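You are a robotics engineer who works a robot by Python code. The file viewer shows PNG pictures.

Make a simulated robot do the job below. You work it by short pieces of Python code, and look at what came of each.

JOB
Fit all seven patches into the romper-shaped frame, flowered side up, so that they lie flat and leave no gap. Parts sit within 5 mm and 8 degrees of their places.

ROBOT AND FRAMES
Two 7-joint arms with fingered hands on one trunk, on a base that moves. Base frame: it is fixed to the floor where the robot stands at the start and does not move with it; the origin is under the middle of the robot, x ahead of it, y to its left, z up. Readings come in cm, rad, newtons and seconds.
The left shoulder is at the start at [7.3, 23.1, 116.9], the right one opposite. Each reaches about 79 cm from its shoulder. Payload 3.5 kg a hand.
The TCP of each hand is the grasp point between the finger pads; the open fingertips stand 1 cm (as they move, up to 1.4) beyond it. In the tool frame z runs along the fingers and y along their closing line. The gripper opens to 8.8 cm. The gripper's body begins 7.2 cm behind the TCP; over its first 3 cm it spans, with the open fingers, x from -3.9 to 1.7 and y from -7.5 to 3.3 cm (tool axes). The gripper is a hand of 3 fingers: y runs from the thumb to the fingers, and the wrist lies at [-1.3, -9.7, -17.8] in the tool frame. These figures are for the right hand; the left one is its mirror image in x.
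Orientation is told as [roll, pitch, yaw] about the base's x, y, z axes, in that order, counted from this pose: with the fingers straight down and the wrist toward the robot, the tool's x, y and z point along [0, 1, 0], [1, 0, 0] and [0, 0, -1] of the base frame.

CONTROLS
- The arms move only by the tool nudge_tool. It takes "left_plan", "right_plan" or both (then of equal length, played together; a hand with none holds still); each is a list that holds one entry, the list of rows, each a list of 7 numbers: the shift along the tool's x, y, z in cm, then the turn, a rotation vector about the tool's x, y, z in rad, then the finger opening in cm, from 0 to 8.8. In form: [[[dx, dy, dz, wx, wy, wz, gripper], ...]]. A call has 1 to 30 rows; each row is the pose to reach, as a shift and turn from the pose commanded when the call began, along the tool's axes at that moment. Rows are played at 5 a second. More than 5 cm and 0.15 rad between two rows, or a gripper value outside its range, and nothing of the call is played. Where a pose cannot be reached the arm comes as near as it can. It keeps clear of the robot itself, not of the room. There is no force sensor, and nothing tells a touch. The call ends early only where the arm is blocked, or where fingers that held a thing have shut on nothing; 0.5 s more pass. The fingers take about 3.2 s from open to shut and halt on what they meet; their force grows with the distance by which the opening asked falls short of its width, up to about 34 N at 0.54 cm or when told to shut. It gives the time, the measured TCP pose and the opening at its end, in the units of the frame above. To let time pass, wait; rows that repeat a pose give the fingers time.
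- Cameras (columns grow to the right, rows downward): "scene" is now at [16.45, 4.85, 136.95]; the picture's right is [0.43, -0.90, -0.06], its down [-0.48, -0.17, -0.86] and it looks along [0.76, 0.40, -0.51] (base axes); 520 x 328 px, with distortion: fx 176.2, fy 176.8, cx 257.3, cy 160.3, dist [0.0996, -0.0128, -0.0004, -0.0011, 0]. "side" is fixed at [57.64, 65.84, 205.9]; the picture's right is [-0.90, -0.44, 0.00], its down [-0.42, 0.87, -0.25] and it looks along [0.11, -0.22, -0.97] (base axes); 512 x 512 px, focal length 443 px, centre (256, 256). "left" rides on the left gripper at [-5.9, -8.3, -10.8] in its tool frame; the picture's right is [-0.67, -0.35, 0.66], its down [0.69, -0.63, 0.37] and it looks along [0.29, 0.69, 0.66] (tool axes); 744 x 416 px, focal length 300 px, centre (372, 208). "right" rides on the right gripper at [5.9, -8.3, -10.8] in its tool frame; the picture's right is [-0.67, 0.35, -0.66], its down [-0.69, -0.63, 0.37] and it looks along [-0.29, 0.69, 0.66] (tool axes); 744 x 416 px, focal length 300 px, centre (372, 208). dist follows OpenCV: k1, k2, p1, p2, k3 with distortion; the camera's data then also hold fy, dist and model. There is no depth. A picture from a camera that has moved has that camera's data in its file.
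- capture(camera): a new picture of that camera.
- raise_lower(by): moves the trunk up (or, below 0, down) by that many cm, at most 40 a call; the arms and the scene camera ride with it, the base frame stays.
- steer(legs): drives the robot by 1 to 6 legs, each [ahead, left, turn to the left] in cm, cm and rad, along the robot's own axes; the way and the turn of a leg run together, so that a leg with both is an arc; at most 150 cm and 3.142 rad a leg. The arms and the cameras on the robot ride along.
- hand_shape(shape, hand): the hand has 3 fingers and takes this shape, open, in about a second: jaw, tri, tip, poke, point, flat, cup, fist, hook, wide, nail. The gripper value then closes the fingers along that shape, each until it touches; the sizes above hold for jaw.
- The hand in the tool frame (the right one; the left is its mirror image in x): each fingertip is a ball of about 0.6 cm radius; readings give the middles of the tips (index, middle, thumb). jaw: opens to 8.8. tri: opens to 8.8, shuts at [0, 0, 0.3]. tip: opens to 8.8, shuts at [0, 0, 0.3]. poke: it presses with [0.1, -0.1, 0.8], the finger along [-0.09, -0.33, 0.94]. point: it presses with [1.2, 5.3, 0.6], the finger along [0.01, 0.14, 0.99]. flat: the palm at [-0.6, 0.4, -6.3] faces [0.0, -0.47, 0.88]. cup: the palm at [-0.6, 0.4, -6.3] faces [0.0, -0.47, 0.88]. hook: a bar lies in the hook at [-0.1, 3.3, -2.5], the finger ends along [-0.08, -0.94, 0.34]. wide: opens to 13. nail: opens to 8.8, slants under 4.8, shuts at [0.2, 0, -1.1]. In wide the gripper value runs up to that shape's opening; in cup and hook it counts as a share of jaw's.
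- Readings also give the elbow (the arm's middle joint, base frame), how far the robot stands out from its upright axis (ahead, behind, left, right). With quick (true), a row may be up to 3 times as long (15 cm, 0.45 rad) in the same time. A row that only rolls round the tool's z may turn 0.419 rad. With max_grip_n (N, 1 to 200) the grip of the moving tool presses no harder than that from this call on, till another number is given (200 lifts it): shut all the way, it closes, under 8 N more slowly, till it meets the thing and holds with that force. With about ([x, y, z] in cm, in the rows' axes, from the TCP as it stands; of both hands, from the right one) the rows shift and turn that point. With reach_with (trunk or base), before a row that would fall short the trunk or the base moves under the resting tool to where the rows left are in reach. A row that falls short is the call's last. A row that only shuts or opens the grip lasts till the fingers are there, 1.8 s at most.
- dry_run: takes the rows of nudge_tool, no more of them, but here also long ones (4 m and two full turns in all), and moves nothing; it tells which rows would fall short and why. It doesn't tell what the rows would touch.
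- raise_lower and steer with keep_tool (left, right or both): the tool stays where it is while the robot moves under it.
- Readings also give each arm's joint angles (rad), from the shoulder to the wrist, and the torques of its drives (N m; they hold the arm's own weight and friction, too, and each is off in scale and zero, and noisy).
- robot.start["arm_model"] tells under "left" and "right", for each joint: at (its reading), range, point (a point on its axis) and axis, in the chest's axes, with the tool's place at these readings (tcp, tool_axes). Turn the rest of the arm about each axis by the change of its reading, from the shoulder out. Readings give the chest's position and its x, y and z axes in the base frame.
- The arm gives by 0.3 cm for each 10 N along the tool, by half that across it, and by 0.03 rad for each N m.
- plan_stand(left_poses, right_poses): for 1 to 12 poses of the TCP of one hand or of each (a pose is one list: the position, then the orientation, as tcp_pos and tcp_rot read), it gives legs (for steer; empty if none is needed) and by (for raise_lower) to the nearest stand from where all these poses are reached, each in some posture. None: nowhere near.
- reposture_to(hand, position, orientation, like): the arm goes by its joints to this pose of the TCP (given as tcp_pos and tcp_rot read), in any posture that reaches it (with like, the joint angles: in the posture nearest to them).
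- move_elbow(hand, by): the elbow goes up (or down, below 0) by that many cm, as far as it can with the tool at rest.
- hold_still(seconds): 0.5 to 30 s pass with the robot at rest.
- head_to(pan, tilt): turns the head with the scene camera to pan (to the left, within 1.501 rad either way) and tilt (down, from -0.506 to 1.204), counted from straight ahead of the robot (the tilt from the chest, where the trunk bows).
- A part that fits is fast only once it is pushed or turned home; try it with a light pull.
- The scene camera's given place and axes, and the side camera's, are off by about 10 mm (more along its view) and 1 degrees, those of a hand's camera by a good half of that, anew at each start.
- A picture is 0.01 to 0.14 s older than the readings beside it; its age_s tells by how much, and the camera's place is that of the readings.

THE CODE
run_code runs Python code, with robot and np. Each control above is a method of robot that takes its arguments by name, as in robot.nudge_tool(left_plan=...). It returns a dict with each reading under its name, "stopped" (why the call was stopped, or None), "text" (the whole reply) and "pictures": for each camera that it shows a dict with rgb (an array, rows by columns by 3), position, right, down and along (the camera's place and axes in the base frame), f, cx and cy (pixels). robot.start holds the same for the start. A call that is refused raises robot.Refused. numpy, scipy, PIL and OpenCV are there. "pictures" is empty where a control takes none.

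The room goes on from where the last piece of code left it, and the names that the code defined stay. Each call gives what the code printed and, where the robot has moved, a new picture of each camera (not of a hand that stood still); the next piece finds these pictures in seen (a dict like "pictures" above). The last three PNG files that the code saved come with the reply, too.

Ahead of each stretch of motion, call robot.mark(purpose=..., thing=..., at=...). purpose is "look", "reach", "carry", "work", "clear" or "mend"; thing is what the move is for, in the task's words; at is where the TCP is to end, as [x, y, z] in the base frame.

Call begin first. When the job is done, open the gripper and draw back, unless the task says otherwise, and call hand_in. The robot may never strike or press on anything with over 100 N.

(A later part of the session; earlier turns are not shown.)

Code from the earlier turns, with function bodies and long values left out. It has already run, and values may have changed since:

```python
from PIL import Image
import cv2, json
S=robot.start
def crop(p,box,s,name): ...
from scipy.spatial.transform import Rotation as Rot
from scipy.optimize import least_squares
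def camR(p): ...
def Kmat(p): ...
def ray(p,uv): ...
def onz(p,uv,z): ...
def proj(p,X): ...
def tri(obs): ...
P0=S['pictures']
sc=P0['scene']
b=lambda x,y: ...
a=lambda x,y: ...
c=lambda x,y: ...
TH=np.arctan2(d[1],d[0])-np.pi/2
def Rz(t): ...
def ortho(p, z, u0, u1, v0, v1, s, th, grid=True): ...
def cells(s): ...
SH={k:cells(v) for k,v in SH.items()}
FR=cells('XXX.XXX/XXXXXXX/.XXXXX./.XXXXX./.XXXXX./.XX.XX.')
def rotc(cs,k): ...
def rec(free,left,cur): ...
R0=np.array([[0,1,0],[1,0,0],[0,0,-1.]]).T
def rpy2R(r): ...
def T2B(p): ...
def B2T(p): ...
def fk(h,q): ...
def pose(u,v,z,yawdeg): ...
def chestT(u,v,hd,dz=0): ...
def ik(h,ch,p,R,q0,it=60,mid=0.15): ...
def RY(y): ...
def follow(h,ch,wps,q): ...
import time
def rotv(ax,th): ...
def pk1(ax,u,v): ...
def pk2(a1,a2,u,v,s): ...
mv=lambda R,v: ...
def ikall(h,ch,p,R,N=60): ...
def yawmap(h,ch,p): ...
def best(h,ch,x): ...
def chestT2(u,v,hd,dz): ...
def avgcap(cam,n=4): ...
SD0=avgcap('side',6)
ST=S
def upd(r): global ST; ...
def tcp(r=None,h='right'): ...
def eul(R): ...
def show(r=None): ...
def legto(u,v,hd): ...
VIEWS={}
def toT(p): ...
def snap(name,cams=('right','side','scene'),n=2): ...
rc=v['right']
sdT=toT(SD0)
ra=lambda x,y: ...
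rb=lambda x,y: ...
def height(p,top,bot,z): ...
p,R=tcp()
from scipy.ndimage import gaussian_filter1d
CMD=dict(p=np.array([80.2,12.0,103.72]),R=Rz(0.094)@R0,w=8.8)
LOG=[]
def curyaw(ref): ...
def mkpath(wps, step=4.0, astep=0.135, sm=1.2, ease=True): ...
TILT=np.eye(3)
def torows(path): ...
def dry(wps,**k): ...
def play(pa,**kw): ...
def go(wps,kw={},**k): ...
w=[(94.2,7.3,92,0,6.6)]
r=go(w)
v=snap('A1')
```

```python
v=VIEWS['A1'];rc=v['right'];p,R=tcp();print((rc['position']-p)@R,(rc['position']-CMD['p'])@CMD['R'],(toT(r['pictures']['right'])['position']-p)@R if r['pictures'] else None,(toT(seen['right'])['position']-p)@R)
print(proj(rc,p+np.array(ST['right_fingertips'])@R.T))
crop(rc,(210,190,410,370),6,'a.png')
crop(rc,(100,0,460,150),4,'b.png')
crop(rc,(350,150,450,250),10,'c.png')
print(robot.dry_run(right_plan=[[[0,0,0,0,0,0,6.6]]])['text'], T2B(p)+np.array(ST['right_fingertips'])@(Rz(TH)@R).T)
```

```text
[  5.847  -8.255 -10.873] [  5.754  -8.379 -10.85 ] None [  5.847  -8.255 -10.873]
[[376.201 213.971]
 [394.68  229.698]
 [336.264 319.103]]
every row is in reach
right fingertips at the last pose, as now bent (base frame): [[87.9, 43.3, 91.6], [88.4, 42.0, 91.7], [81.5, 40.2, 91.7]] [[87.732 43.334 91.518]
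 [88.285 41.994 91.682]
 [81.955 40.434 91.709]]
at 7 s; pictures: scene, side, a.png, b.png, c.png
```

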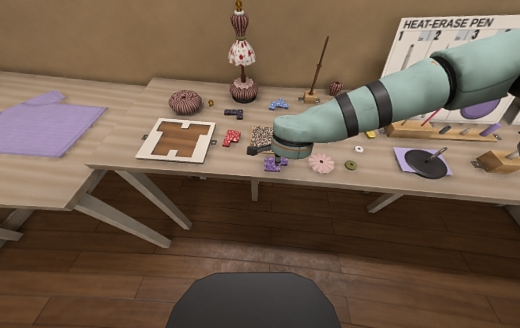

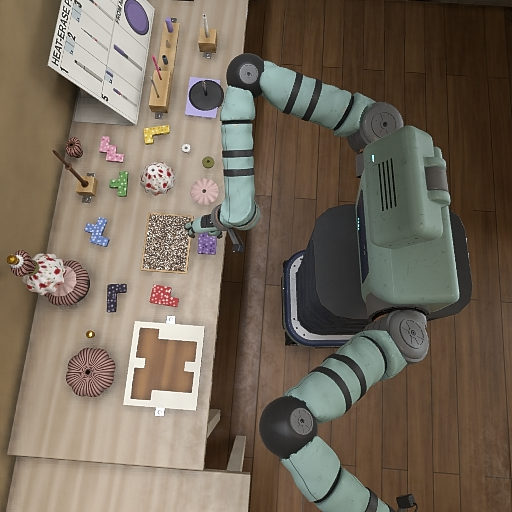

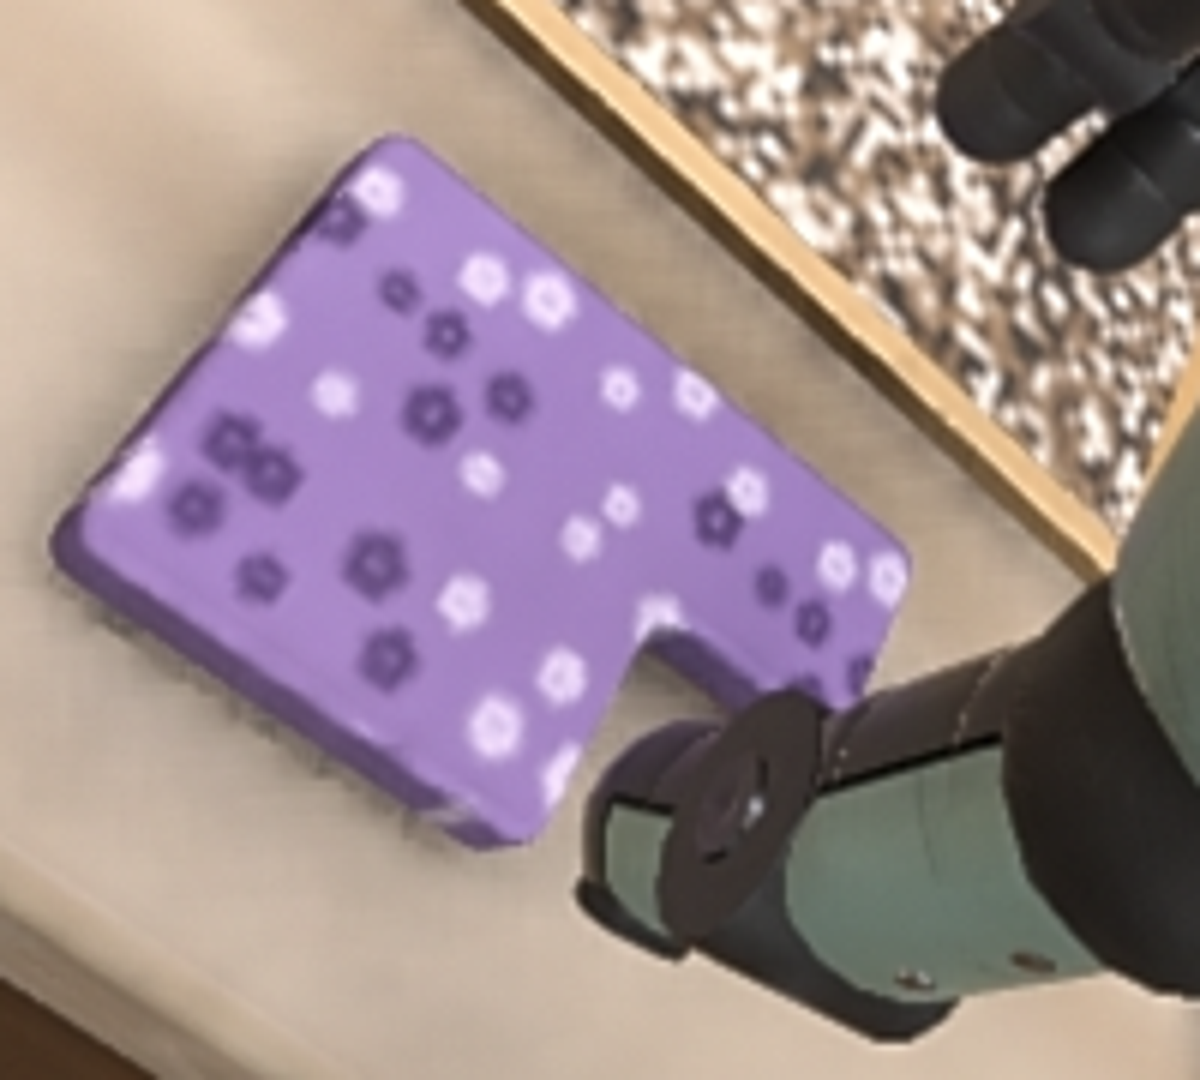

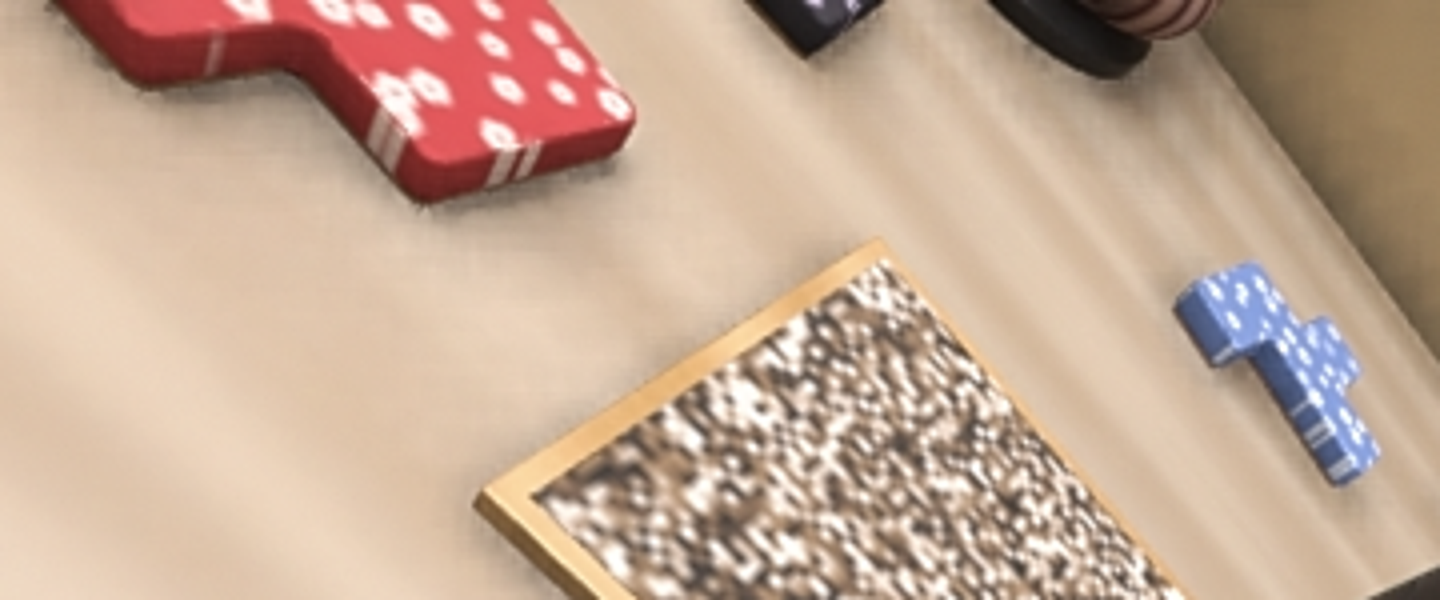

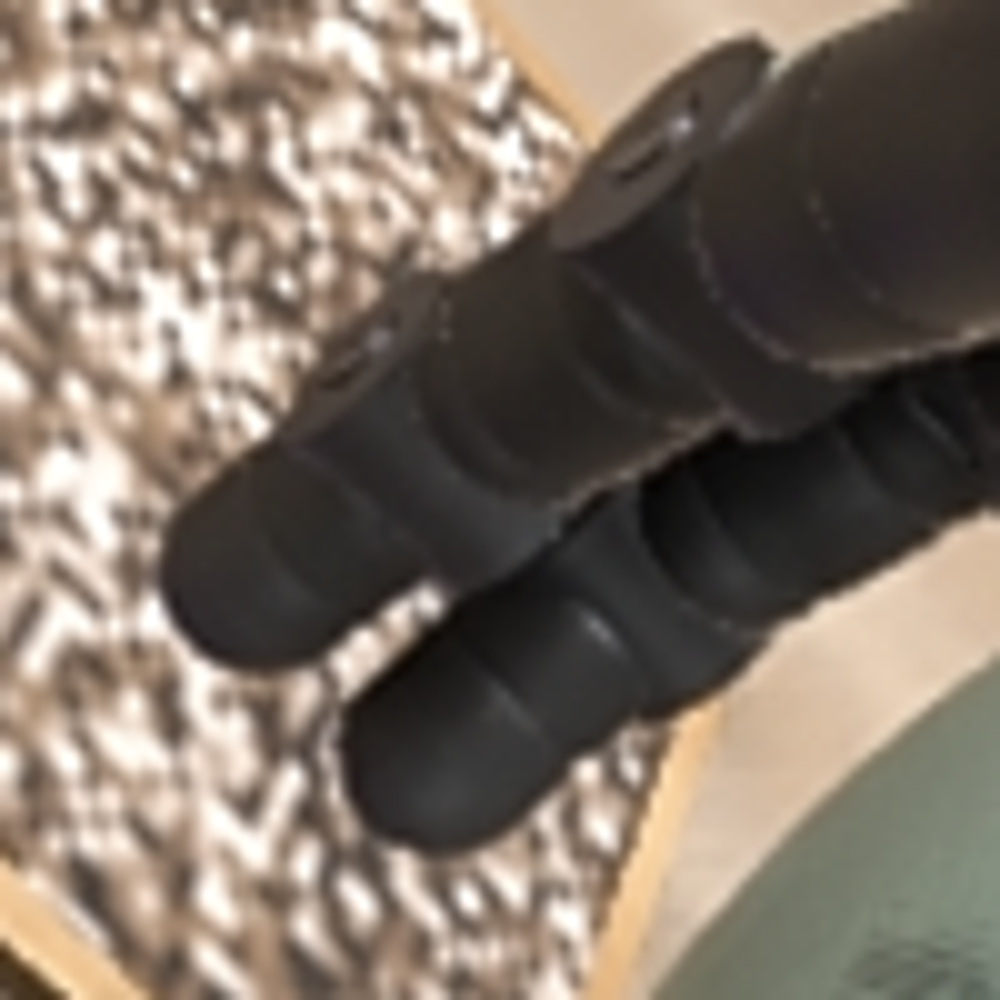

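```python
KT='right fingertips at the last pose, as now bent (base frame)'
def tipsW(n=8):
    # where the fingertips stand at the commanded pose (table axes); several small shifts average the rounding
    out=[]
    for i in range(n):
        d=np.ones(3)*0.1*(i+.5)/n
        rr=robot.dry_run(right_plan=[[[*map(float,B2T(d)@CMD['R']),0,0,0,float(CMD['w'])]]]);out.append(np.array(rr[KT])-d)
    return B2T(np.mean(out,0))
t=time.time();tw=tipsW();print(tw,(tw-CMD['p'])@CMD['R'],(tw-p)@R,time.time()-t)
crop(VIEWS['A0']['right'],(305,200,385,275),14,'a.png')
crop(VIEWS['A0']['right'],(260,75,340,135),14,'b.png')
crop(VIEWS['A0']['right'],(360,160,430,230),14,'c.png')
```

```text
[[97.711  7.632 91.612]
 [97.705  6.235 91.712]
 [90.611  7.143 91.737]] [[ 0.332  3.511  0.388]
 [-1.065  3.505  0.288]
 [-0.157 -3.589  0.263]] [[ 0.495  3.684  0.345]
 [-0.903  3.682  0.249]
 [-0.015 -3.415  0.243]] 0.9166934490203857
at 7 s; pictures: scene, side, a.png, b.png, c.png
```

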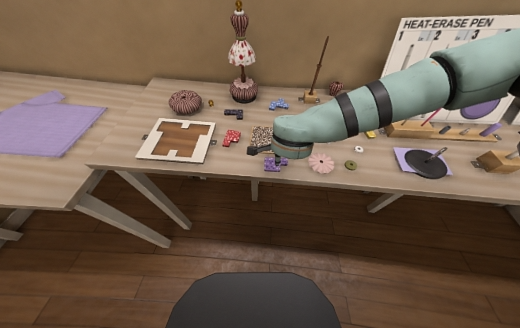

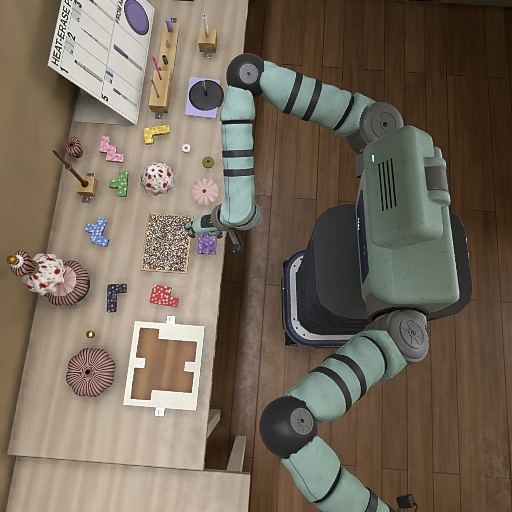

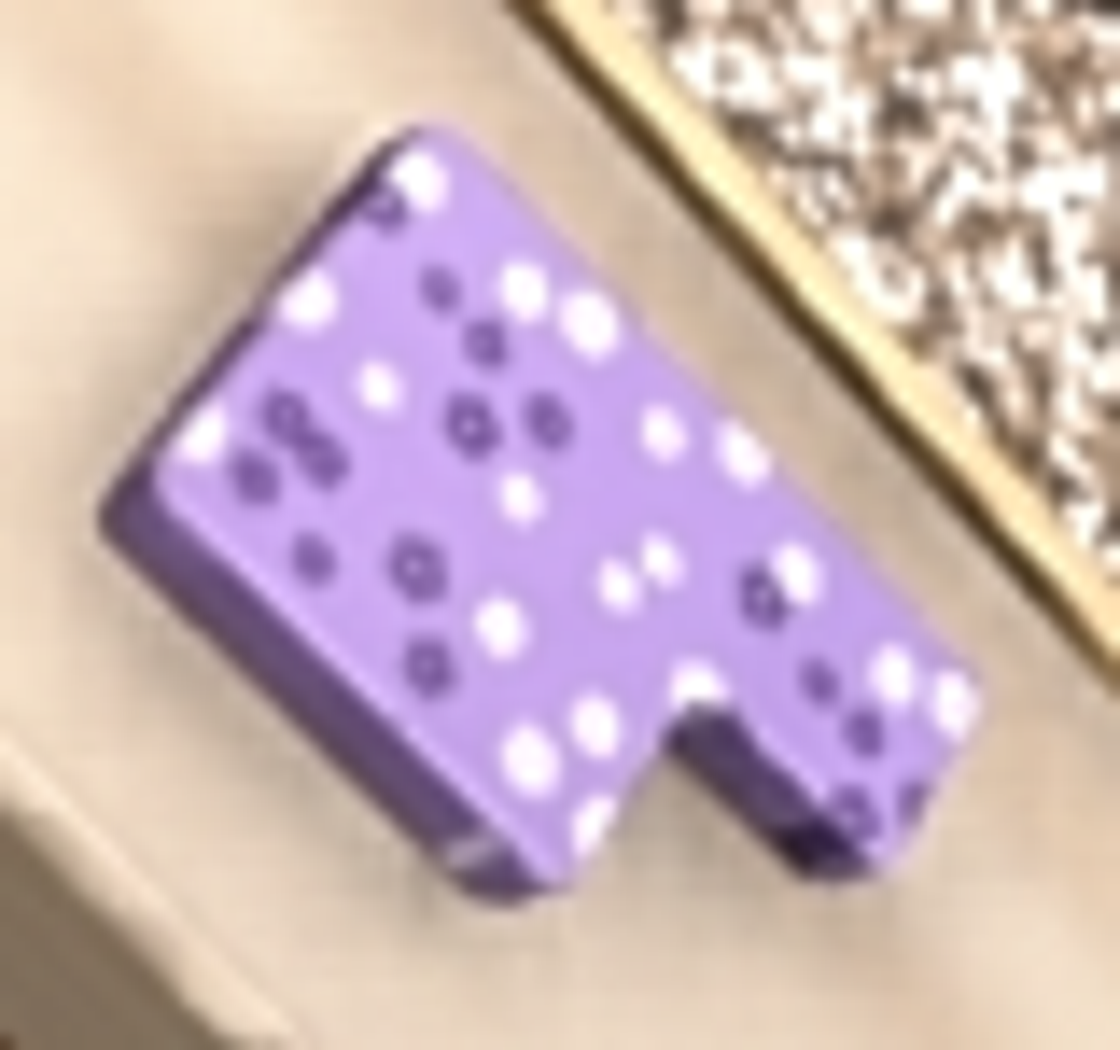

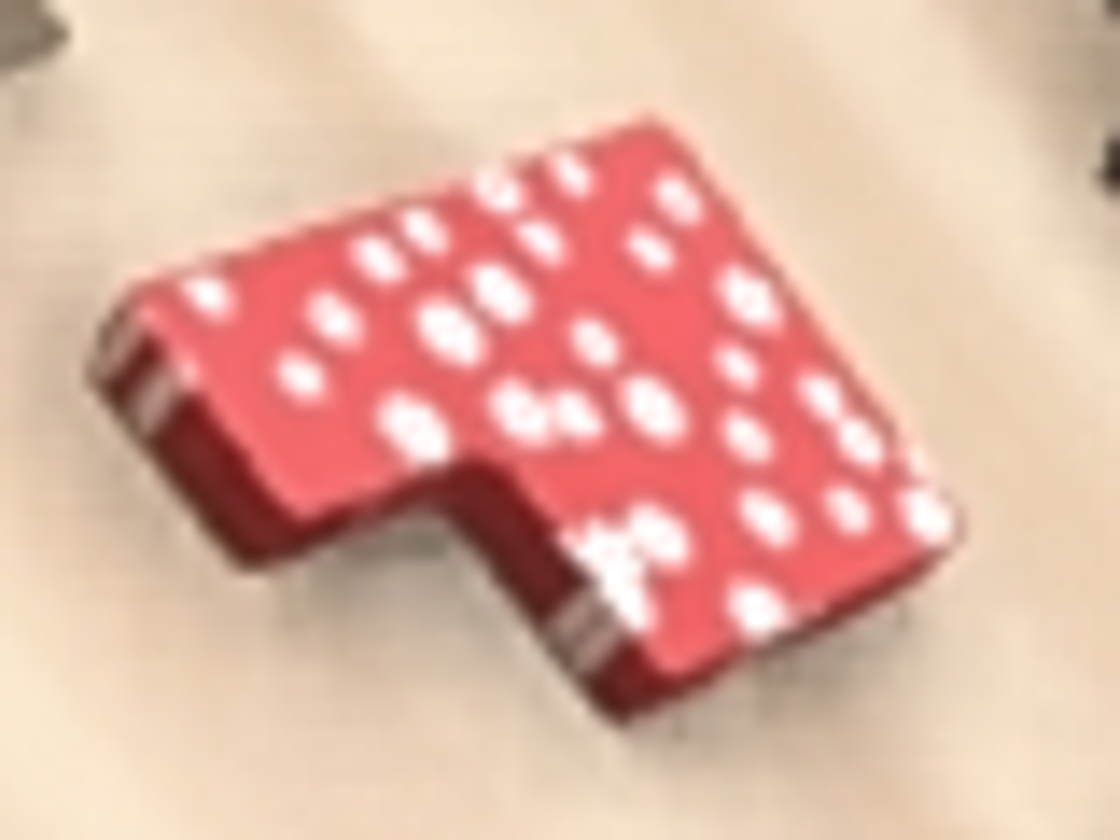

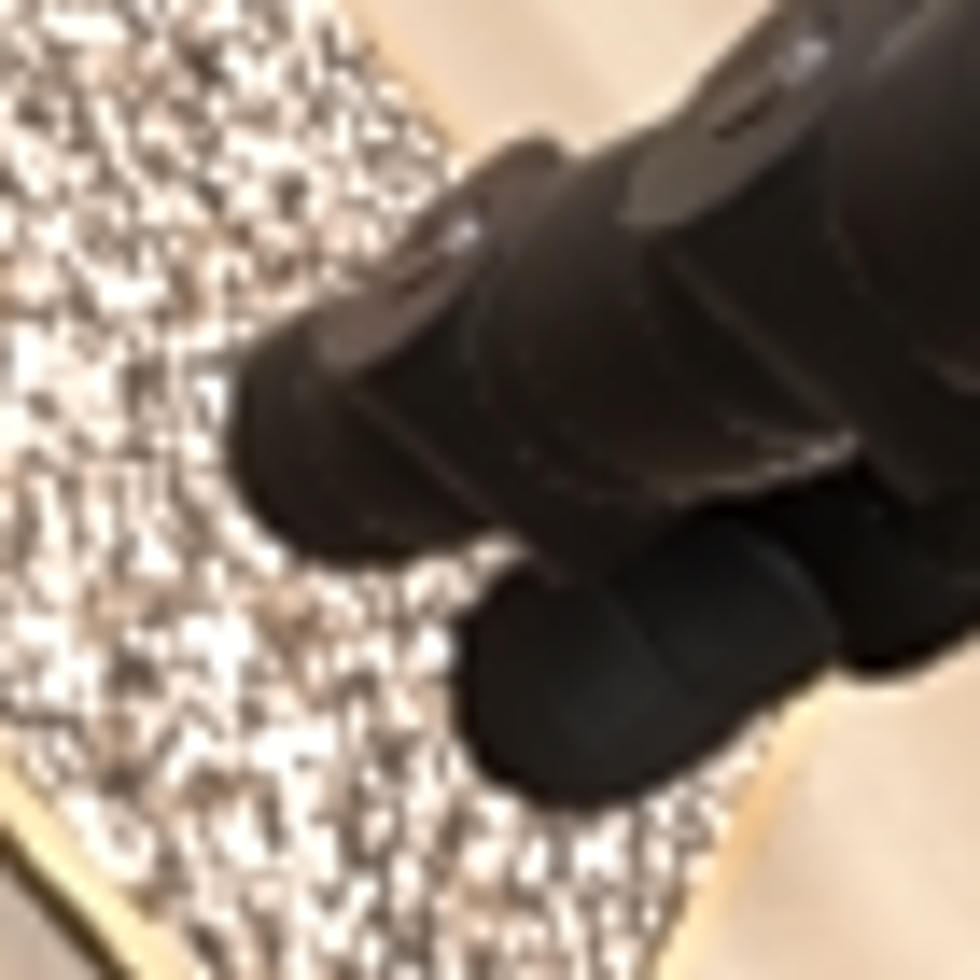

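```python
HE_p=np.array([5.87,-8.29,-10.84]);_u,_s,_v=np.linalg.svd(np.array([[-0.6695,-0.686,-0.2845],[0.3495,-0.6295,0.6945],[-0.6555,0.365,0.661]]));HE_R=_u@_v
rv=lambda w:cv2.Rodrigues(np.array(w,float))[0]
def hand0(v):
    # hand pose: mean of the TCP reading and the one implied by the camera's data
    if 'h0' not in v:
        p,R=tcp(v['st']);c_=v['right'];R2=camR(c_)@HE_R.T;Rm=Rot.from_matrix([R,R2]).mean().as_matrix();v['h0']=((p+c_['position']-Rm@HE_p)/2,Rm)
    return v['h0']
PAR={'he':np.zeros(6),'side':np.zeros(6),'scene':np.zeros(6),'zt':np.array([86.]),'th':np.array([1.]),'hf':np.array([.9]),'ht':np.array([.4])}
PRI={'he':(np.zeros(6),np.array([.35]*3+[.008]*3)),'side':(np.zeros(6),np.array([.8,.8,1.2]+[.015]*3)),'scene':(np.zeros(6),np.array([.8,.8,1.2]+[.015]*3)),'th':(1.,.05),'hf':(.9,.06),'ht':(.4,.15)}
def hand(vn,P=None):
    P=P or PAR;p,R=hand0(VIEWS[vn]);d=P.get('v_'+vn,np.zeros(6));return p+d[:3],rv(d[3:])@R
def setcam(c_,p,R):
    c_=dict(c_);c_.update(position=p,right=R[:,0],down=R[:,1],along=R[:,2]);return c_
def cam(vn,cn='right',P=None):
    P=P or PAR;c_=VIEWS[vn][cn]
    if cn=='right':
        p,R=hand(vn,P);return setcam(c_,p+R@(HE_p+P['he'][:3]),R@HE_R@rv(P['he'][3:]))
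    R=camR(c_);return setcam(c_,c_['position']+R@P[cn][:3],R@rv(P[cn][3:]))
def addview(vn): PAR['v_'+vn]=np.zeros(6);PRI['v_'+vn]=(np.zeros(6),np.array([.06]*3+[.0015]*3))
VIEWS['S']={'side':toT(SD0),'scene':toT(sc),'right':toT(P0['right']),'st':S}
addview('A0');addview('A1')
def zof(cl,P): return P['zt'][0]+{'p':P['th'][0],'f':P['hf'][0],'t':P['ht'][0],'0':0}[cl]
PTS=[]  # (class,[(view,cam,uv,sigma)])
m0=lambda x,y:(305+x/14,200+y/14);m1=lambda x,y:(210+x/6,190+y/6)
for u,w in [((378,387),(334,394)),((524,290),(484,279)),((589,322),(549,300)),((471,426),(432,414)),((520,497),(482,474)),((253,476),(195,507)),((313,559),(262,577)),((418,568),(376,564)),((429,665),(388,658)),((501,627),(464,603)),((530,762),(495,727)),((595,724),(561,677)),((662,432),(620,388)),((819,681),(771,586)),((863,732),(813,622)),((892,676),(836,565))]:
    PTS.append(('p',[('A0','right',m0(*u),.25),('A1','right',m1(*w),.25)]))
m0=lambda x,y:(260+x/14,75+y/14);m1=lambda x,y:(100+x/4,y/4)
for u,w in [((653,408),(427,20)),((745,437),(493,44)),((767,517),(509,89)),((848,509),(562,93)),((927,514),(614,103))]:
    PTS.append(('p',[('A0','right',m0(*u),.3),('A1','right',m1(*w),.3)]))
PTS+=[('t',[('S','side',b(763,80),.6),('A0','right',rb(130,322),.6),('A1','right',m1(483,490),.6)]),
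('t',[('S','side',b(481,62),.6),('A0','right',rb(405,90),.6),('A1','right',m1(880,236),.6)]),
('t',[('S','side',a(802,635),.6),('A0','right',rb(627,880),.6)]),
('f',[('S','side',b(450,366),.5),('A0','right',ra(1053,208),.5)]),('f',[('S','side',b(868,397),.5),('A0','right',ra(548,373),.5)]),
('f',[('S','side',b(482,406),.5),('A0','right',ra(985,172),.5)]),('f',[('S','side',b(596,414),.5),('A0','right',ra(873,204),.5)]),
('f',[('S','side',b(590,474),.5),('A0','right',ra(804,124),.5)]),('f',[('S','side',b(823,490),.5),('A0','right',ra(466,193),.5)]),
(None,[('S','side',(52.5,150.5),1),('A0','right',(578.5,122.5),1),('A1','right',(675,42),1)])]
TIPOBS=[(np.array([.57,4.93,.15]),(360+357/14,160+432/14)),(np.array([-.91,4.97,.34]),(360+577/14,160+688/14)),(np.array([.52,3.55,.39]),(375.8,207.3)),(np.array([-.89,3.55,.28]),(393.8,225.5))]
def res_pts(P):
    cs={};out=[]
    for cl,obs in PTS:
        A=np.zeros((3,3));b_=np.zeros(3)
        for vn,cn,uv,sg in obs:
            if (vn,cn) not in cs: cs[vn,cn]=cam(vn,cn,P)
            c_=cs[vn,cn];d=ray(c_,uv)[0];dist=abs((c_['position'][2]-87)/d[2]) if cl else (100 if cn=='side' else 50)
            M=(np.eye(3)-np.outer(d,d))*(c_['f']/dist/sg)**2;A+=M;b_+=M@c_['position']
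        if cl: A[2,2]+=1e8;b_[2]+=1e8*zof(cl,P)
        X=np.linalg.solve(A,b_)
        for vn,cn,uv,sg in obs: out.append((proj(cs[vn,cn],X)[0]-uv)/sg)
    return np.concatenate(out)
def toolcam(P=None):
    P=P or PAR;return setcam(VIEWS['A0']['right'],HE_p+P['he'][:3],HE_R@rv(P['he'][3:]))
def res_tips(P): return ((proj(toolcam(P),[t for t,_ in TIPOBS])-[u for _,u in TIPOBS])/.8).ravel()
def solve(keys,funs,verbose=True):
    idx=np.cumsum([0]+[len(PAR[k]) for k in keys])
    def un(x):
        P=dict(PAR);P.update({k:x[idx[i]:idx[i+1]] for i,k in enumerate(keys)});return P
    def rob(r): return np.sign(r)*np.sqrt(4*np.log1p(r*r/4))
    def f(x):
        P=un(x);return np.concatenate([rob(g(P)) for g in funs]+[(P[k]-PRI[k][0])/PRI[k][1] for k in keys if k in PRI])
    o=least_squares(f,np.concatenate([PAR[k] for k in keys]),x_scale='jac',max_nfev=40);PAR.update(un(o.x));sg=np.sqrt(np.diag(np.linalg.pinv(o.jac.T@o.jac)))
    if verbose:
        for i,k in enumerate(keys):print(k,PAR[k].round(4),'+-',sg[idx[i]:idx[i+1]].round(3))
        print('rms',[round(float(np.sqrt(np.mean(rob(g(PAR))**2))),2) for g in funs])
solve(['he','side','zt','th','hf','ht','v_A0','v_A1'],[res_pts,res_tips])
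print(res_pts(PAR).round(1)[-50:],res_tips(PAR))
```

```text
he [-0.333  0.185  0.231 -0.007 -0.     0.001] +- [0.077 0.15  0.127 0.003 0.004 0.005]
side [ 0.241  0.138 -0.61  -0.009 -0.001 -0.006] +- [0.632 0.587 0.332 0.005 0.005 0.007]
zt [85.819] +- [0.193]
th [1.003] +- [0.048]
hf [0.898] +- [0.057]
ht [0.386] +- [0.102]
v_A0 [ 0.003 -0.01  -0.007  0.    -0.001 -0.001] +- [0.054 0.054 0.054 0.001 0.001 0.001]
v_A1 [-0.002  0.009  0.006 -0.     0.001  0.001] +- [0.054 0.054 0.055 0.001 0.001 0.001]
rms [0.23, 0.78]
[ 0.   0.  -0.  -0.  -0.5  0.1  0.7  0.2 -0.5 -0.  -0.  -0.6  0.3  0.2 -0.3 -0.3 -0.5 -0.1 -0.3  0.2  0.3  0.4  0.4  0.1  0.7  0.   0.4 -0.3  0.1
  0.3  0.2  0.2 -0.1  0.1 -0.1  0.2 -0.2 -0.2 -0.2 -0.  -0.1  0.  -0.1  0.1  0.2 -0.3  0.2 -0.4 -0.7  0.3] [ 0.831  0.317 -1.197 -0.103  0.275  1.007 -0.086 -1.543]
at 7 s; pictures: none, as the robot has not moved
```

```python
from scipy.ndimage import map_coordinates
def outline(cs):
    cs=set(cs);E={}
    for u,v_ in cs:
        for n,(a_,b_) in {(1,0):((.5,-.5),(.5,.5)),(0,1):((.5,.5),(-.5,.5)),(-1,0):((-.5,.5),(-.5,-.5)),(0,-1):((-.5,-.5),(.5,-.5))}.items():
            if (u+n[0],v_+n[1]) not in cs:E[(u+a_[0],v_+a_[1])]=((u+b_[0],v_+b_[1]),n)
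    s=max(E);V=[];cur=s
    while True:
        nx,n=E[cur];n2=E[nx][1]
        if n2!=n:V.append((nx,np.add(n,n2),n2))
        cur=nx
        if cur==s:break
    return [np.array([x[i] for x in V],float) for i in range(3)]   # corners (cells), outward corner shift, normal of following edge
OUT={n:outline(SH[n]) for n in SH};OUT['fin']=outline(FR);OUT['fout']=outline([(-r_,-c_) for r_ in range(6) for c_ in range(7)])
PAR.update(c=np.array([2.6]),g=np.array([.06]),gf=np.array([.05]),bw=np.array([1.6]));PRI.update(c=(2.6,.1),g=(.06,.1),gf=(.05,.1),bw=(1.6,.2))
# object poses: PAR[key]=[u,v,yaw(rad)] of cell (0,0); 6 values (u,v,yaw,dz,rx,ry) when free
def shape_of(key): return key.split(':')[0]
def objT(key,P):
    x=P['frame'] if key in('fin','fout') else P[key]
    if key in('fin','fout'): z=zof('f',P)
    else: z=zof('p',P)+(P['fl'][0] if ':in' in key else 0)
    R=Rz(x[2]);t=np.array([x[0],x[1],z])
    if len(x)>3:
        m=np.r_[np.mean(SH[shape_of(key)],0)*2.6,0];R2=rv([x[4],x[5],0])@R;t=t+[0,0,x[3]]+R@m-R2@m;R=R2
    return t,R
PAR['fl']=np.array([.3]);PRI['fl']=(.3,.05)
def model_pts(key,S_,P):
    # S_: columns cu,cv,ou,ov,level
    off={'fin':P['gf'][0],'fout':P['bw'][0]}.get(key,-P['g'][0]);h={'fin':P['hf'][0]-P['fl'][0],'fout':P['hf'][0]}.get(key,P['th'][0])
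    t,R=objT(key,P);return t+np.c_[S_[:,:2]*P['c'][0]+S_[:,2:4]*off,-S_[:,4]*h]@R.T
def samples(key,ds=.08,mar=.17):
    V,O,N=OUT[shape_of(key)];o=[]
    for i in range(len(V)):
        A_,B_=V[i],V[(i+1)%len(V)];L_=np.linalg.norm(B_-A_)
        for s in np.arange(mar,L_-mar+1e-6,ds):o.append([*(A_+(B_-A_)*s/L_),*N[i],0,i])
    return np.array(o)
def samp(im,uv): return np.stack([map_coordinates(im[...,k],[uv[...,1]-.5,uv[...,0]-.5],order=1,mode='nearest') for k in range(3)],-1)
def topcol(key,c_,im):
    if key in('fin','fout'): S_=np.array([[-r_,-cc,0,0,0] for r_ in np.arange(2,5.5,.25) for cc in(0,6)]+[[u,-cc,0,0,0] for u in(.8,-5.8) for cc in np.arange(0,6,.25)])
    else: S_=np.array([[u+a_,v_+b_,0,0,0] for u,v_ in SH[shape_of(key)] for a_ in np.linspace(-.35,.35,7) for b_ in np.linspace(-.35,.35,7)])
    uv=proj(c_,model_pts(key,S_,PAR));k=(uv>0).all(1)&(uv<im.shape[1::-1]).all(1)
    if 'mask' in c_: k&=samp(np.dstack([c_['mask']]*3).astype(float),uv)[:,0]<.1
    if k.sum()<3:return None
    C=samp(im,uv[k]);D=np.linalg.norm(C[:,None]-C[None],axis=2)<14;return C[D[D.sum(1).argmax()]].mean(0)
def edges(key,vn,cn='right',rng=4,tol=32,bottom=True,col=None):
    c_=cam(vn,cn);im=c_['rgb'].astype(float);col=topcol(key,c_,im) if col is None else col
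    if col is None:return None
    S_=samples(key,ds=.06 if cn=='right' else .12);t,R=objT(key,PAR);sgn=-1 if key=='fin' else 1
    N=sgn*np.c_[S_[:,2:4],np.zeros(len(S_))]@R.T;X=model_pts(key,S_,PAR);vis=((c_['position']-X)*N).sum(1)>0
    uv=proj(c_,X);tg=proj(c_,X+.01*np.cross(R[:,2],N))-uv;n=np.c_[tg[:,1],-tg[:,0]];n/=np.linalg.norm(n,axis=1)[:,None];n*=np.sign(((proj(c_,X+.01*N)-uv)*n).sum(1))[:,None]
    Sb=S_.copy();Sb[:,4]=1;uvb=proj(c_,model_pts(key,Sb,PAR));wid=((uvb-uv)*n).sum(1)
    out=[];ts=np.arange(-rng-3,rng+3.01,.25);k_=8 if cn=='right' else 6
    for i in range(len(S_)):
        for lev in(0,1):
            if lev and not(bottom and vis[i] and wid[i]>3.5 and key not in('fin','fout')):continue
            if not lev and vis[i] and .7<wid[i]<2 and key not in('fin','fout'):continue
            o=(uvb if lev else uv)[i];L_=o+ts[:,None]*n[i]
            if (L_<1).any() or (L_>np.array(im.shape[1::-1])-1).any():continue
            pr=samp(im,L_);g=np.linalg.norm(gaussian_filter1d(pr,2,axis=0,order=1),axis=1)*4;bestj=None
            for j in range(12,len(ts)-12):
                if g[j]>=g[j-1] and g[j]>g[j+1] and g[j]>8:
                    ci,co=pr[j-k_],pr[j+k_]
                    if lev==0: ok=np.linalg.norm(ci-col)<tol and np.linalg.norm(co-col)>tol*.8 and (not(vis[i] and wid[i]>2) or co.sum()<ci.sum())
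                    else: ok=ci@col/np.linalg.norm(ci)/np.linalg.norm(col)>.985 and ci.sum()<col.sum()*.95 and co.sum()>ci.sum()
                    sc_=g[j]/(1+(ts[j]/rng*1.5)**2)
                    if ok and(bestj is None or sc_>bestj[1]):bestj=(j,sc_)
            if bestj:
                j=bestj[0];d=ts[j]+.25*.5*(g[j-1]-g[j+1])/(g[j-1]-2*g[j]+g[j+1]);e=o+d*n[i]
                if 'mask' in c_ and c_['mask'][int(e[1]),int(e[0])]:continue
                out.append([*(Sb if lev else S_)[i],*e,*n[i]])
    return np.array(out) if out else None
EDG={}
def res_e(P,keys=None):
    out=[];cs={}
    for k in keys if keys is not None else EDG:
        key,vn,cn=k;E=EDG[k]
        if E is None:continue
        if (vn,cn) not in cs:cs[vn,cn]=cam(vn,cn,P)
        out.append(((proj(cs[vn,cn],model_pts(key,E,P))-E[:,6:8])*E[:,8:10]).sum(1)/.4)
    return np.concatenate(out) if out else np.zeros(1)
def fit(key,views,rngs=(6,3,2),verbose=False,**k):
    ks=[(kk,vn,cn) for vn,cn in views for kk in(('fin','fout') if key=='frame' else (key,))]
    for rg in rngs:
        for kk in ks:EDG[kk]=edges(*kk,rng=rg,**k)
        solve([key],[lambda P:res_e(P,ks)],verbose=False)
    r_=res_e(PAR,ks)*.4;x=PAR[key];print(key,x[:2].round(3),'yaw',np.degrees(x[2]).round(2),(x[3].round(3),np.degrees(x[4:]).round(2)) if len(x)>3 else '','n',len(r_),'med px',np.median(abs(r_)).round(2))
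def overlay(vn,cn,keys,name,box=None,s=None,pad=25):
    c_=cam(vn,cn);polys=[]
    for key in keys:
        V,O,N=OUT[shape_of(key)]
        for lev in(0,1):polys.append((lev,proj(c_,model_pts(key,np.c_[V,O,np.full(len(V),lev)],PAR))))
    H,W=c_['rgb'].shape[:2]
    if box is None:
        al=np.concatenate([p for _,p in polys]);box=(int(max(0,al[:,0].min()-pad)),int(max(0,al[:,1].min()-pad)),int(min(W,al[:,0].max()+pad)),int(min(H,al[:,1].max()+pad)))
    s=s or min(1300/(box[2]-box[0]),950/(box[3]-box[1]))
    im=cv2.resize(c_['rgb'][box[1]:box[3],box[0]:box[2]],None,fx=s,fy=s,interpolation=cv2.INTER_CUBIC)
    for lev,p in polys:
        if not lev: cv2.polylines(im,[((p-box[:2])*s*16-8).astype(np.int32)],True,(0,255,255),1,cv2.LINE_AA,4)
    for key in keys:
        E=EDG.get((key,vn,cn))
        if E is not None:
            for e in E:cv2.circle(im,tuple(((e[6:8]-box[:2])*s).astype(int).tolist()),1,(255,255,0) if e[4] else(0,255,0),-1)
    Image.fromarray(im).save(name)
# first guesses from the top view (uncorrected side camera)
def fromtop(px,py,cl='p'):
    X=[135-py/14,65-px/14,87];return onz(cam('S','side'),proj(sdT,X),zof(cl,PAR))[0,:2]
for n,(px,py,y) in {'navy':(536,238,6),'red':(581,398,-5),'purple':(786,556,0),'green':(997,175,4),'yellow':(1238,286,12),'pink':(1152,107,0),'blue':(807,97,-15)}.items():
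    PAR[n]=np.r_[fromtop(px,py),np.radians(y)]
PAR['frame']=np.r_[fromtop(235,376,'f'),0.]
fit('frame',[('S','side'),('A0','right')],(3,2))
for n in SH: fit(n,[('S','side')],(2,2),tol=45)
fit('purple',[('A0','right'),('A1','right')]);fit('red',[('A0','right'),('A1','right')])
overlay('A1','right',['purple'],'a.png');overlay('S','side',list(SH)+['fin','fout'],'b.png');overlay('A0','right',['fin','fout','red'],'c.png',box=(60,0,380,140))
```

```text
frame [107.947  49.806] yaw 0.21  n 747 med px 0.24
navy [117.724  28.264] yaw 7.61  n 37 med px 0.25
red [106.434  24.984] yaw -5.07  n 45 med px 0.18
purple [95.061 10.036] yaw 2.42  n 53 med px 0.28
blue [127.989   8.985] yaw -11.12  n 48 med px 0.35
green [122.514  -4.668] yaw 5.06  n 27 med px 0.42
pink [127.485 -15.708] yaw -2.32  n 34 med px 0.18
yellow [114.531 -22.114] yaw 13.55  n 47 med px 0.3
purple [95.118 10.001] yaw 2.25  n 255 med px 0.41
red [106.408  24.885] yaw -4.79  n 161 med px 0.26
at 7 s; pictures: a.png, b.png, c.png
```

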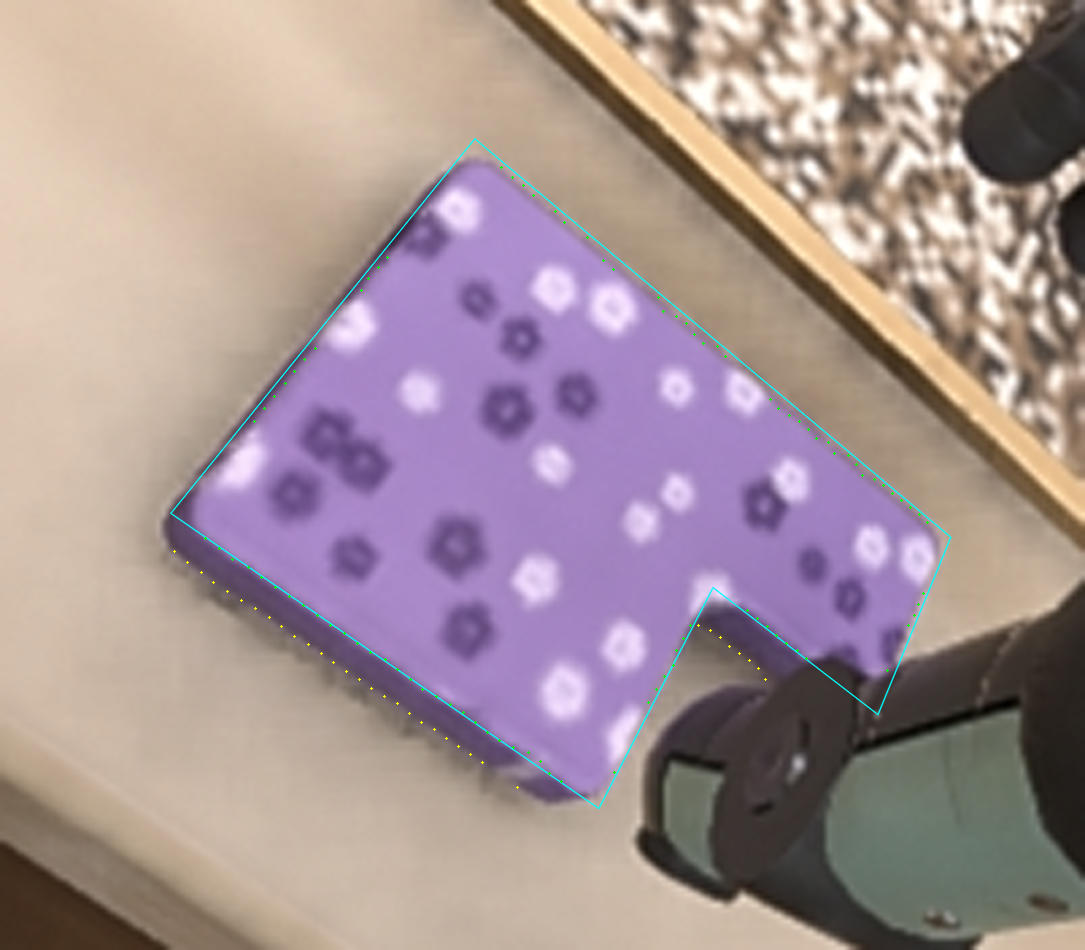

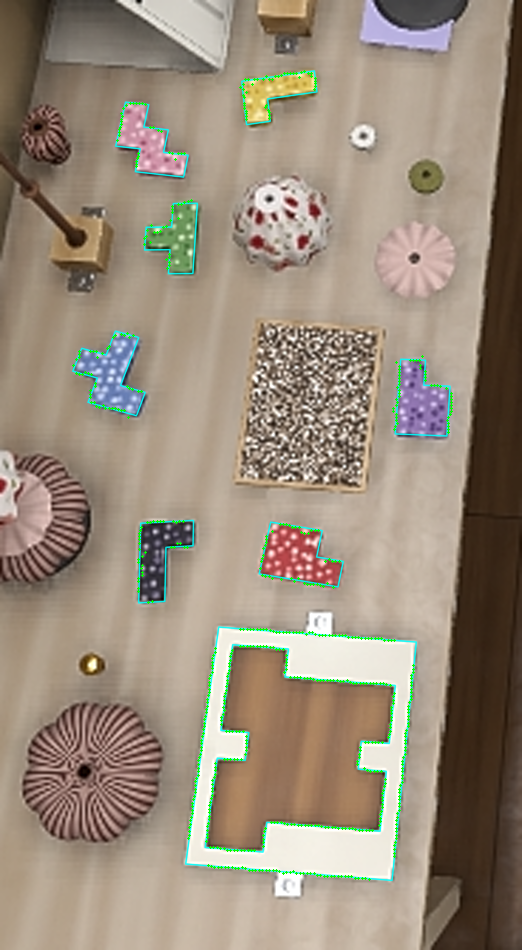

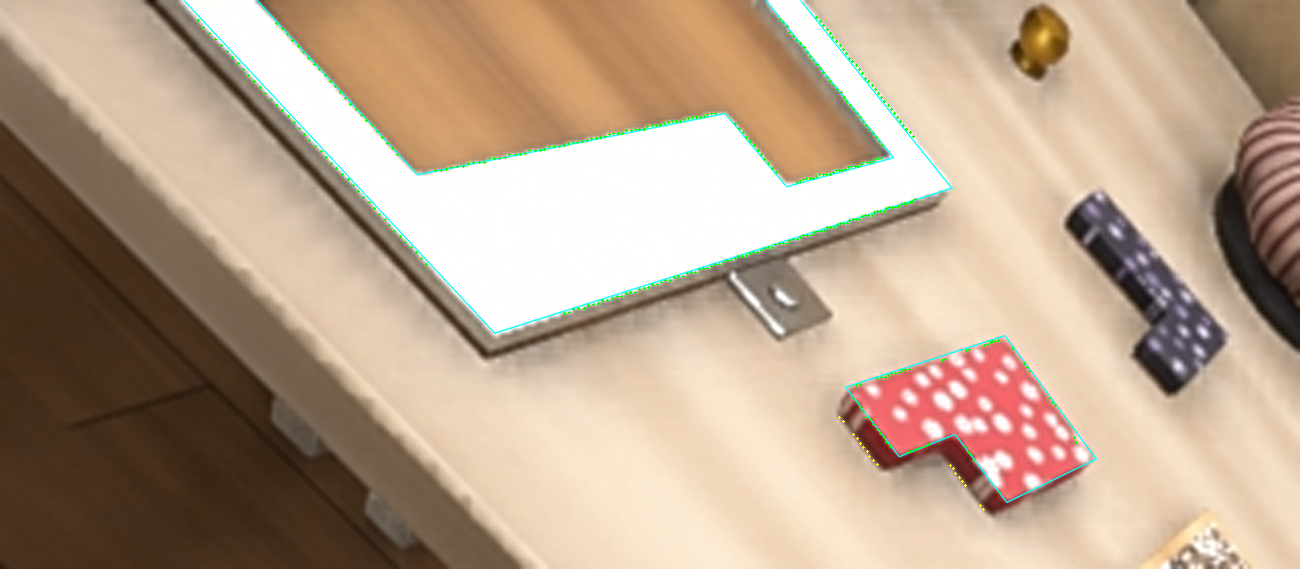

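```python
fit('blue',[('A0','right'),('A1','right'),('S','side')],(2,2),tol=45);fit('navy',[('A0','right'),('S','side')],(2,2),tol=40)
solve(['he','side','zt','th','hf','ht','v_A0','v_A1','c','g','gf','bw','frame']+list(SH),[res_pts,res_tips,lambda P:res_e(P)*.5])
overlay('A1','right',['purple'],'a.png')
```

```text
blue [127.849   8.93 ] yaw -11.63  n 336 med px 0.28
navy [117.797  28.231] yaw 6.99  n 157 med px 0.23
he [-0.316  0.23   0.256 -0.009  0.001 -0.003] +- [0.08  0.111 0.096 0.003 0.002 0.003]
side [ 0.551  0.145 -0.552 -0.008 -0.004 -0.01 ] +- [0.45  0.25  0.486 0.002 0.004 0.005]
zt [85.712] +- [0.143]
th [0.978] +- [0.011]
hf [0.952] +- [0.039]
ht [0.432] +- [0.085]
v_A0 [ 0.008  0.    -0.006  0.001  0.    -0.001] +- [0.053 0.053 0.05  0.001 0.001 0.001]
v_A1 [-0.005 -0.001  0.005 -0.001  0.     0.001] +- [0.053 0.053 0.05  0.001 0.001 0.001]
c [2.597] +- [0.013]
g [0.092] +- [0.007]
gf [0.032] +- [0.017]
bw [1.645] +- [0.022]
frame [107.775  49.734   0.008] +- [0.254 0.177 0.005]
navy [117.742  28.175   0.123] +- [0.236 0.14  0.01 ]
red [106.383  24.831  -0.082] +- [0.186 0.101 0.005]
purple [95.142  9.91   0.046] +- [0.14  0.075 0.005]
blue [127.939   8.929  -0.199] +- [0.257 0.176 0.007]
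green [122.64   -4.737   0.096] +- [0.259 0.209 0.027]
pink [127.711 -15.826  -0.04 ] +- [0.289 0.252 0.021]
yellow [114.729 -22.281   0.241] +- [0.259 0.241 0.024]
rms [0.29, 0.76, 0.43]
at 7 s; pictures: a.png
```

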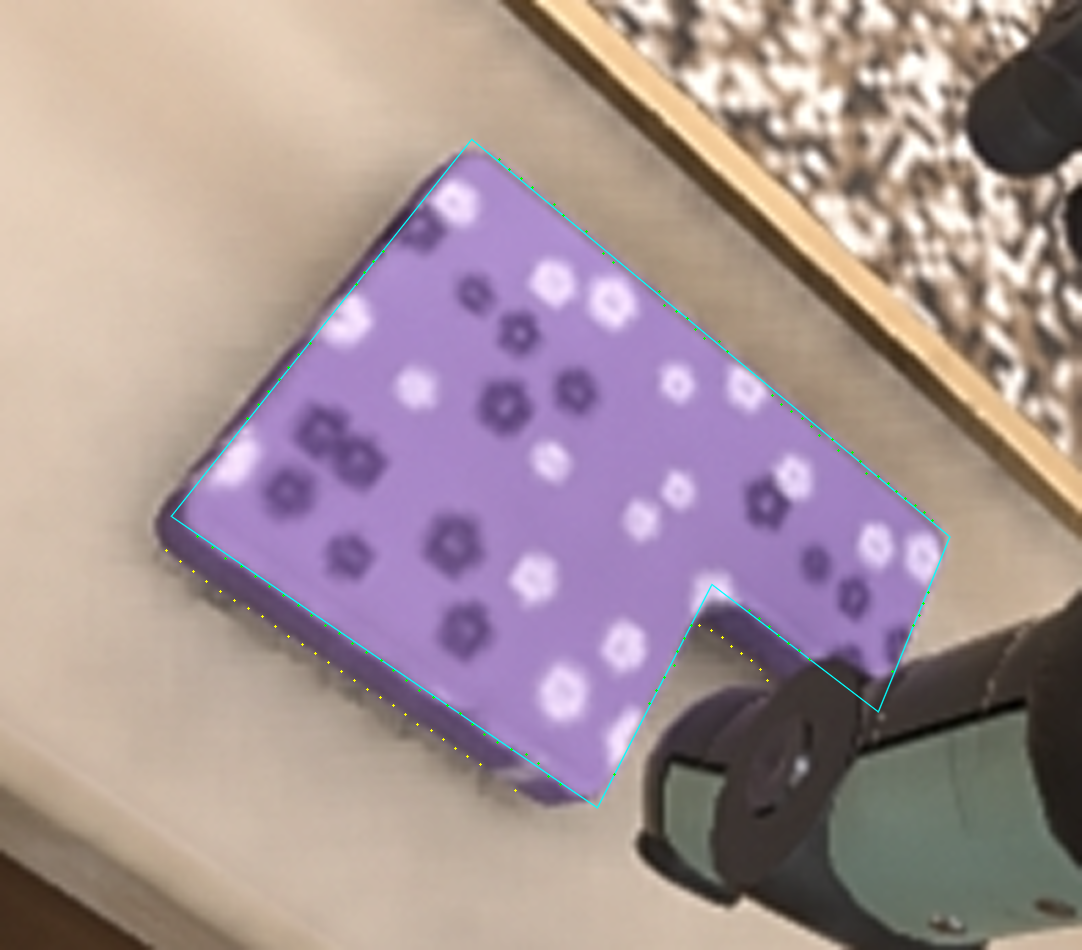

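```python
tc=toolcam()
def onx(uv,x=0):
    d=ray(tc,uv);return tc['position']+d*((x-tc['position'][0])/d[:,0])[:,None]
def drawtips(vn,tips,box,s,name,r=.58):
    tc=toolcam();im=cv2.resize(VIEWS[vn]['right']['rgb'][box[1]:box[3],box[0]:box[2]],None,fx=s,fy=s,interpolation=cv2.INTER_CUBIC)
    im=(255*(im/255.)**.65).astype(np.uint8)
    for t in tips:
        d=np.array(t)-tc['position'];d/=np.linalg.norm(d);e1=np.cross(d,[0,0,1]);e1/=np.linalg.norm(e1);e2=np.cross(d,e1);an=np.linspace(0,6.283,40)[:,None]
        p=proj(tc,t+r*(np.cos(an)*e1+np.sin(an)*e2));cv2.polylines(im,[((p-box[:2])*s).astype(np.int32)],True,(0,255,255),1,cv2.LINE_AA)
    Image.fromarray(im).save(name)
drawtips('A0',[[.05,-5.01,.02]],(270,310,390,416),8,'a.png');drawtips('A1',[[0,-3.55,.26]],(290,280,390,370),10,'b.png')
print(onx([(296.2,402.5),(299.4,385)]),onx([(210+628/6,190+925/6)]))
crop(VIEWS['A0']['side'],(222,215,292,265),16,'c.png')
```

```text
[[ 0.    -6.22  -0.188]
 [ 0.    -5.682  0.162]] [[ 0.    -4.166  0.544]]
at 7 s; pictures: a.png, b.png, c.png
```

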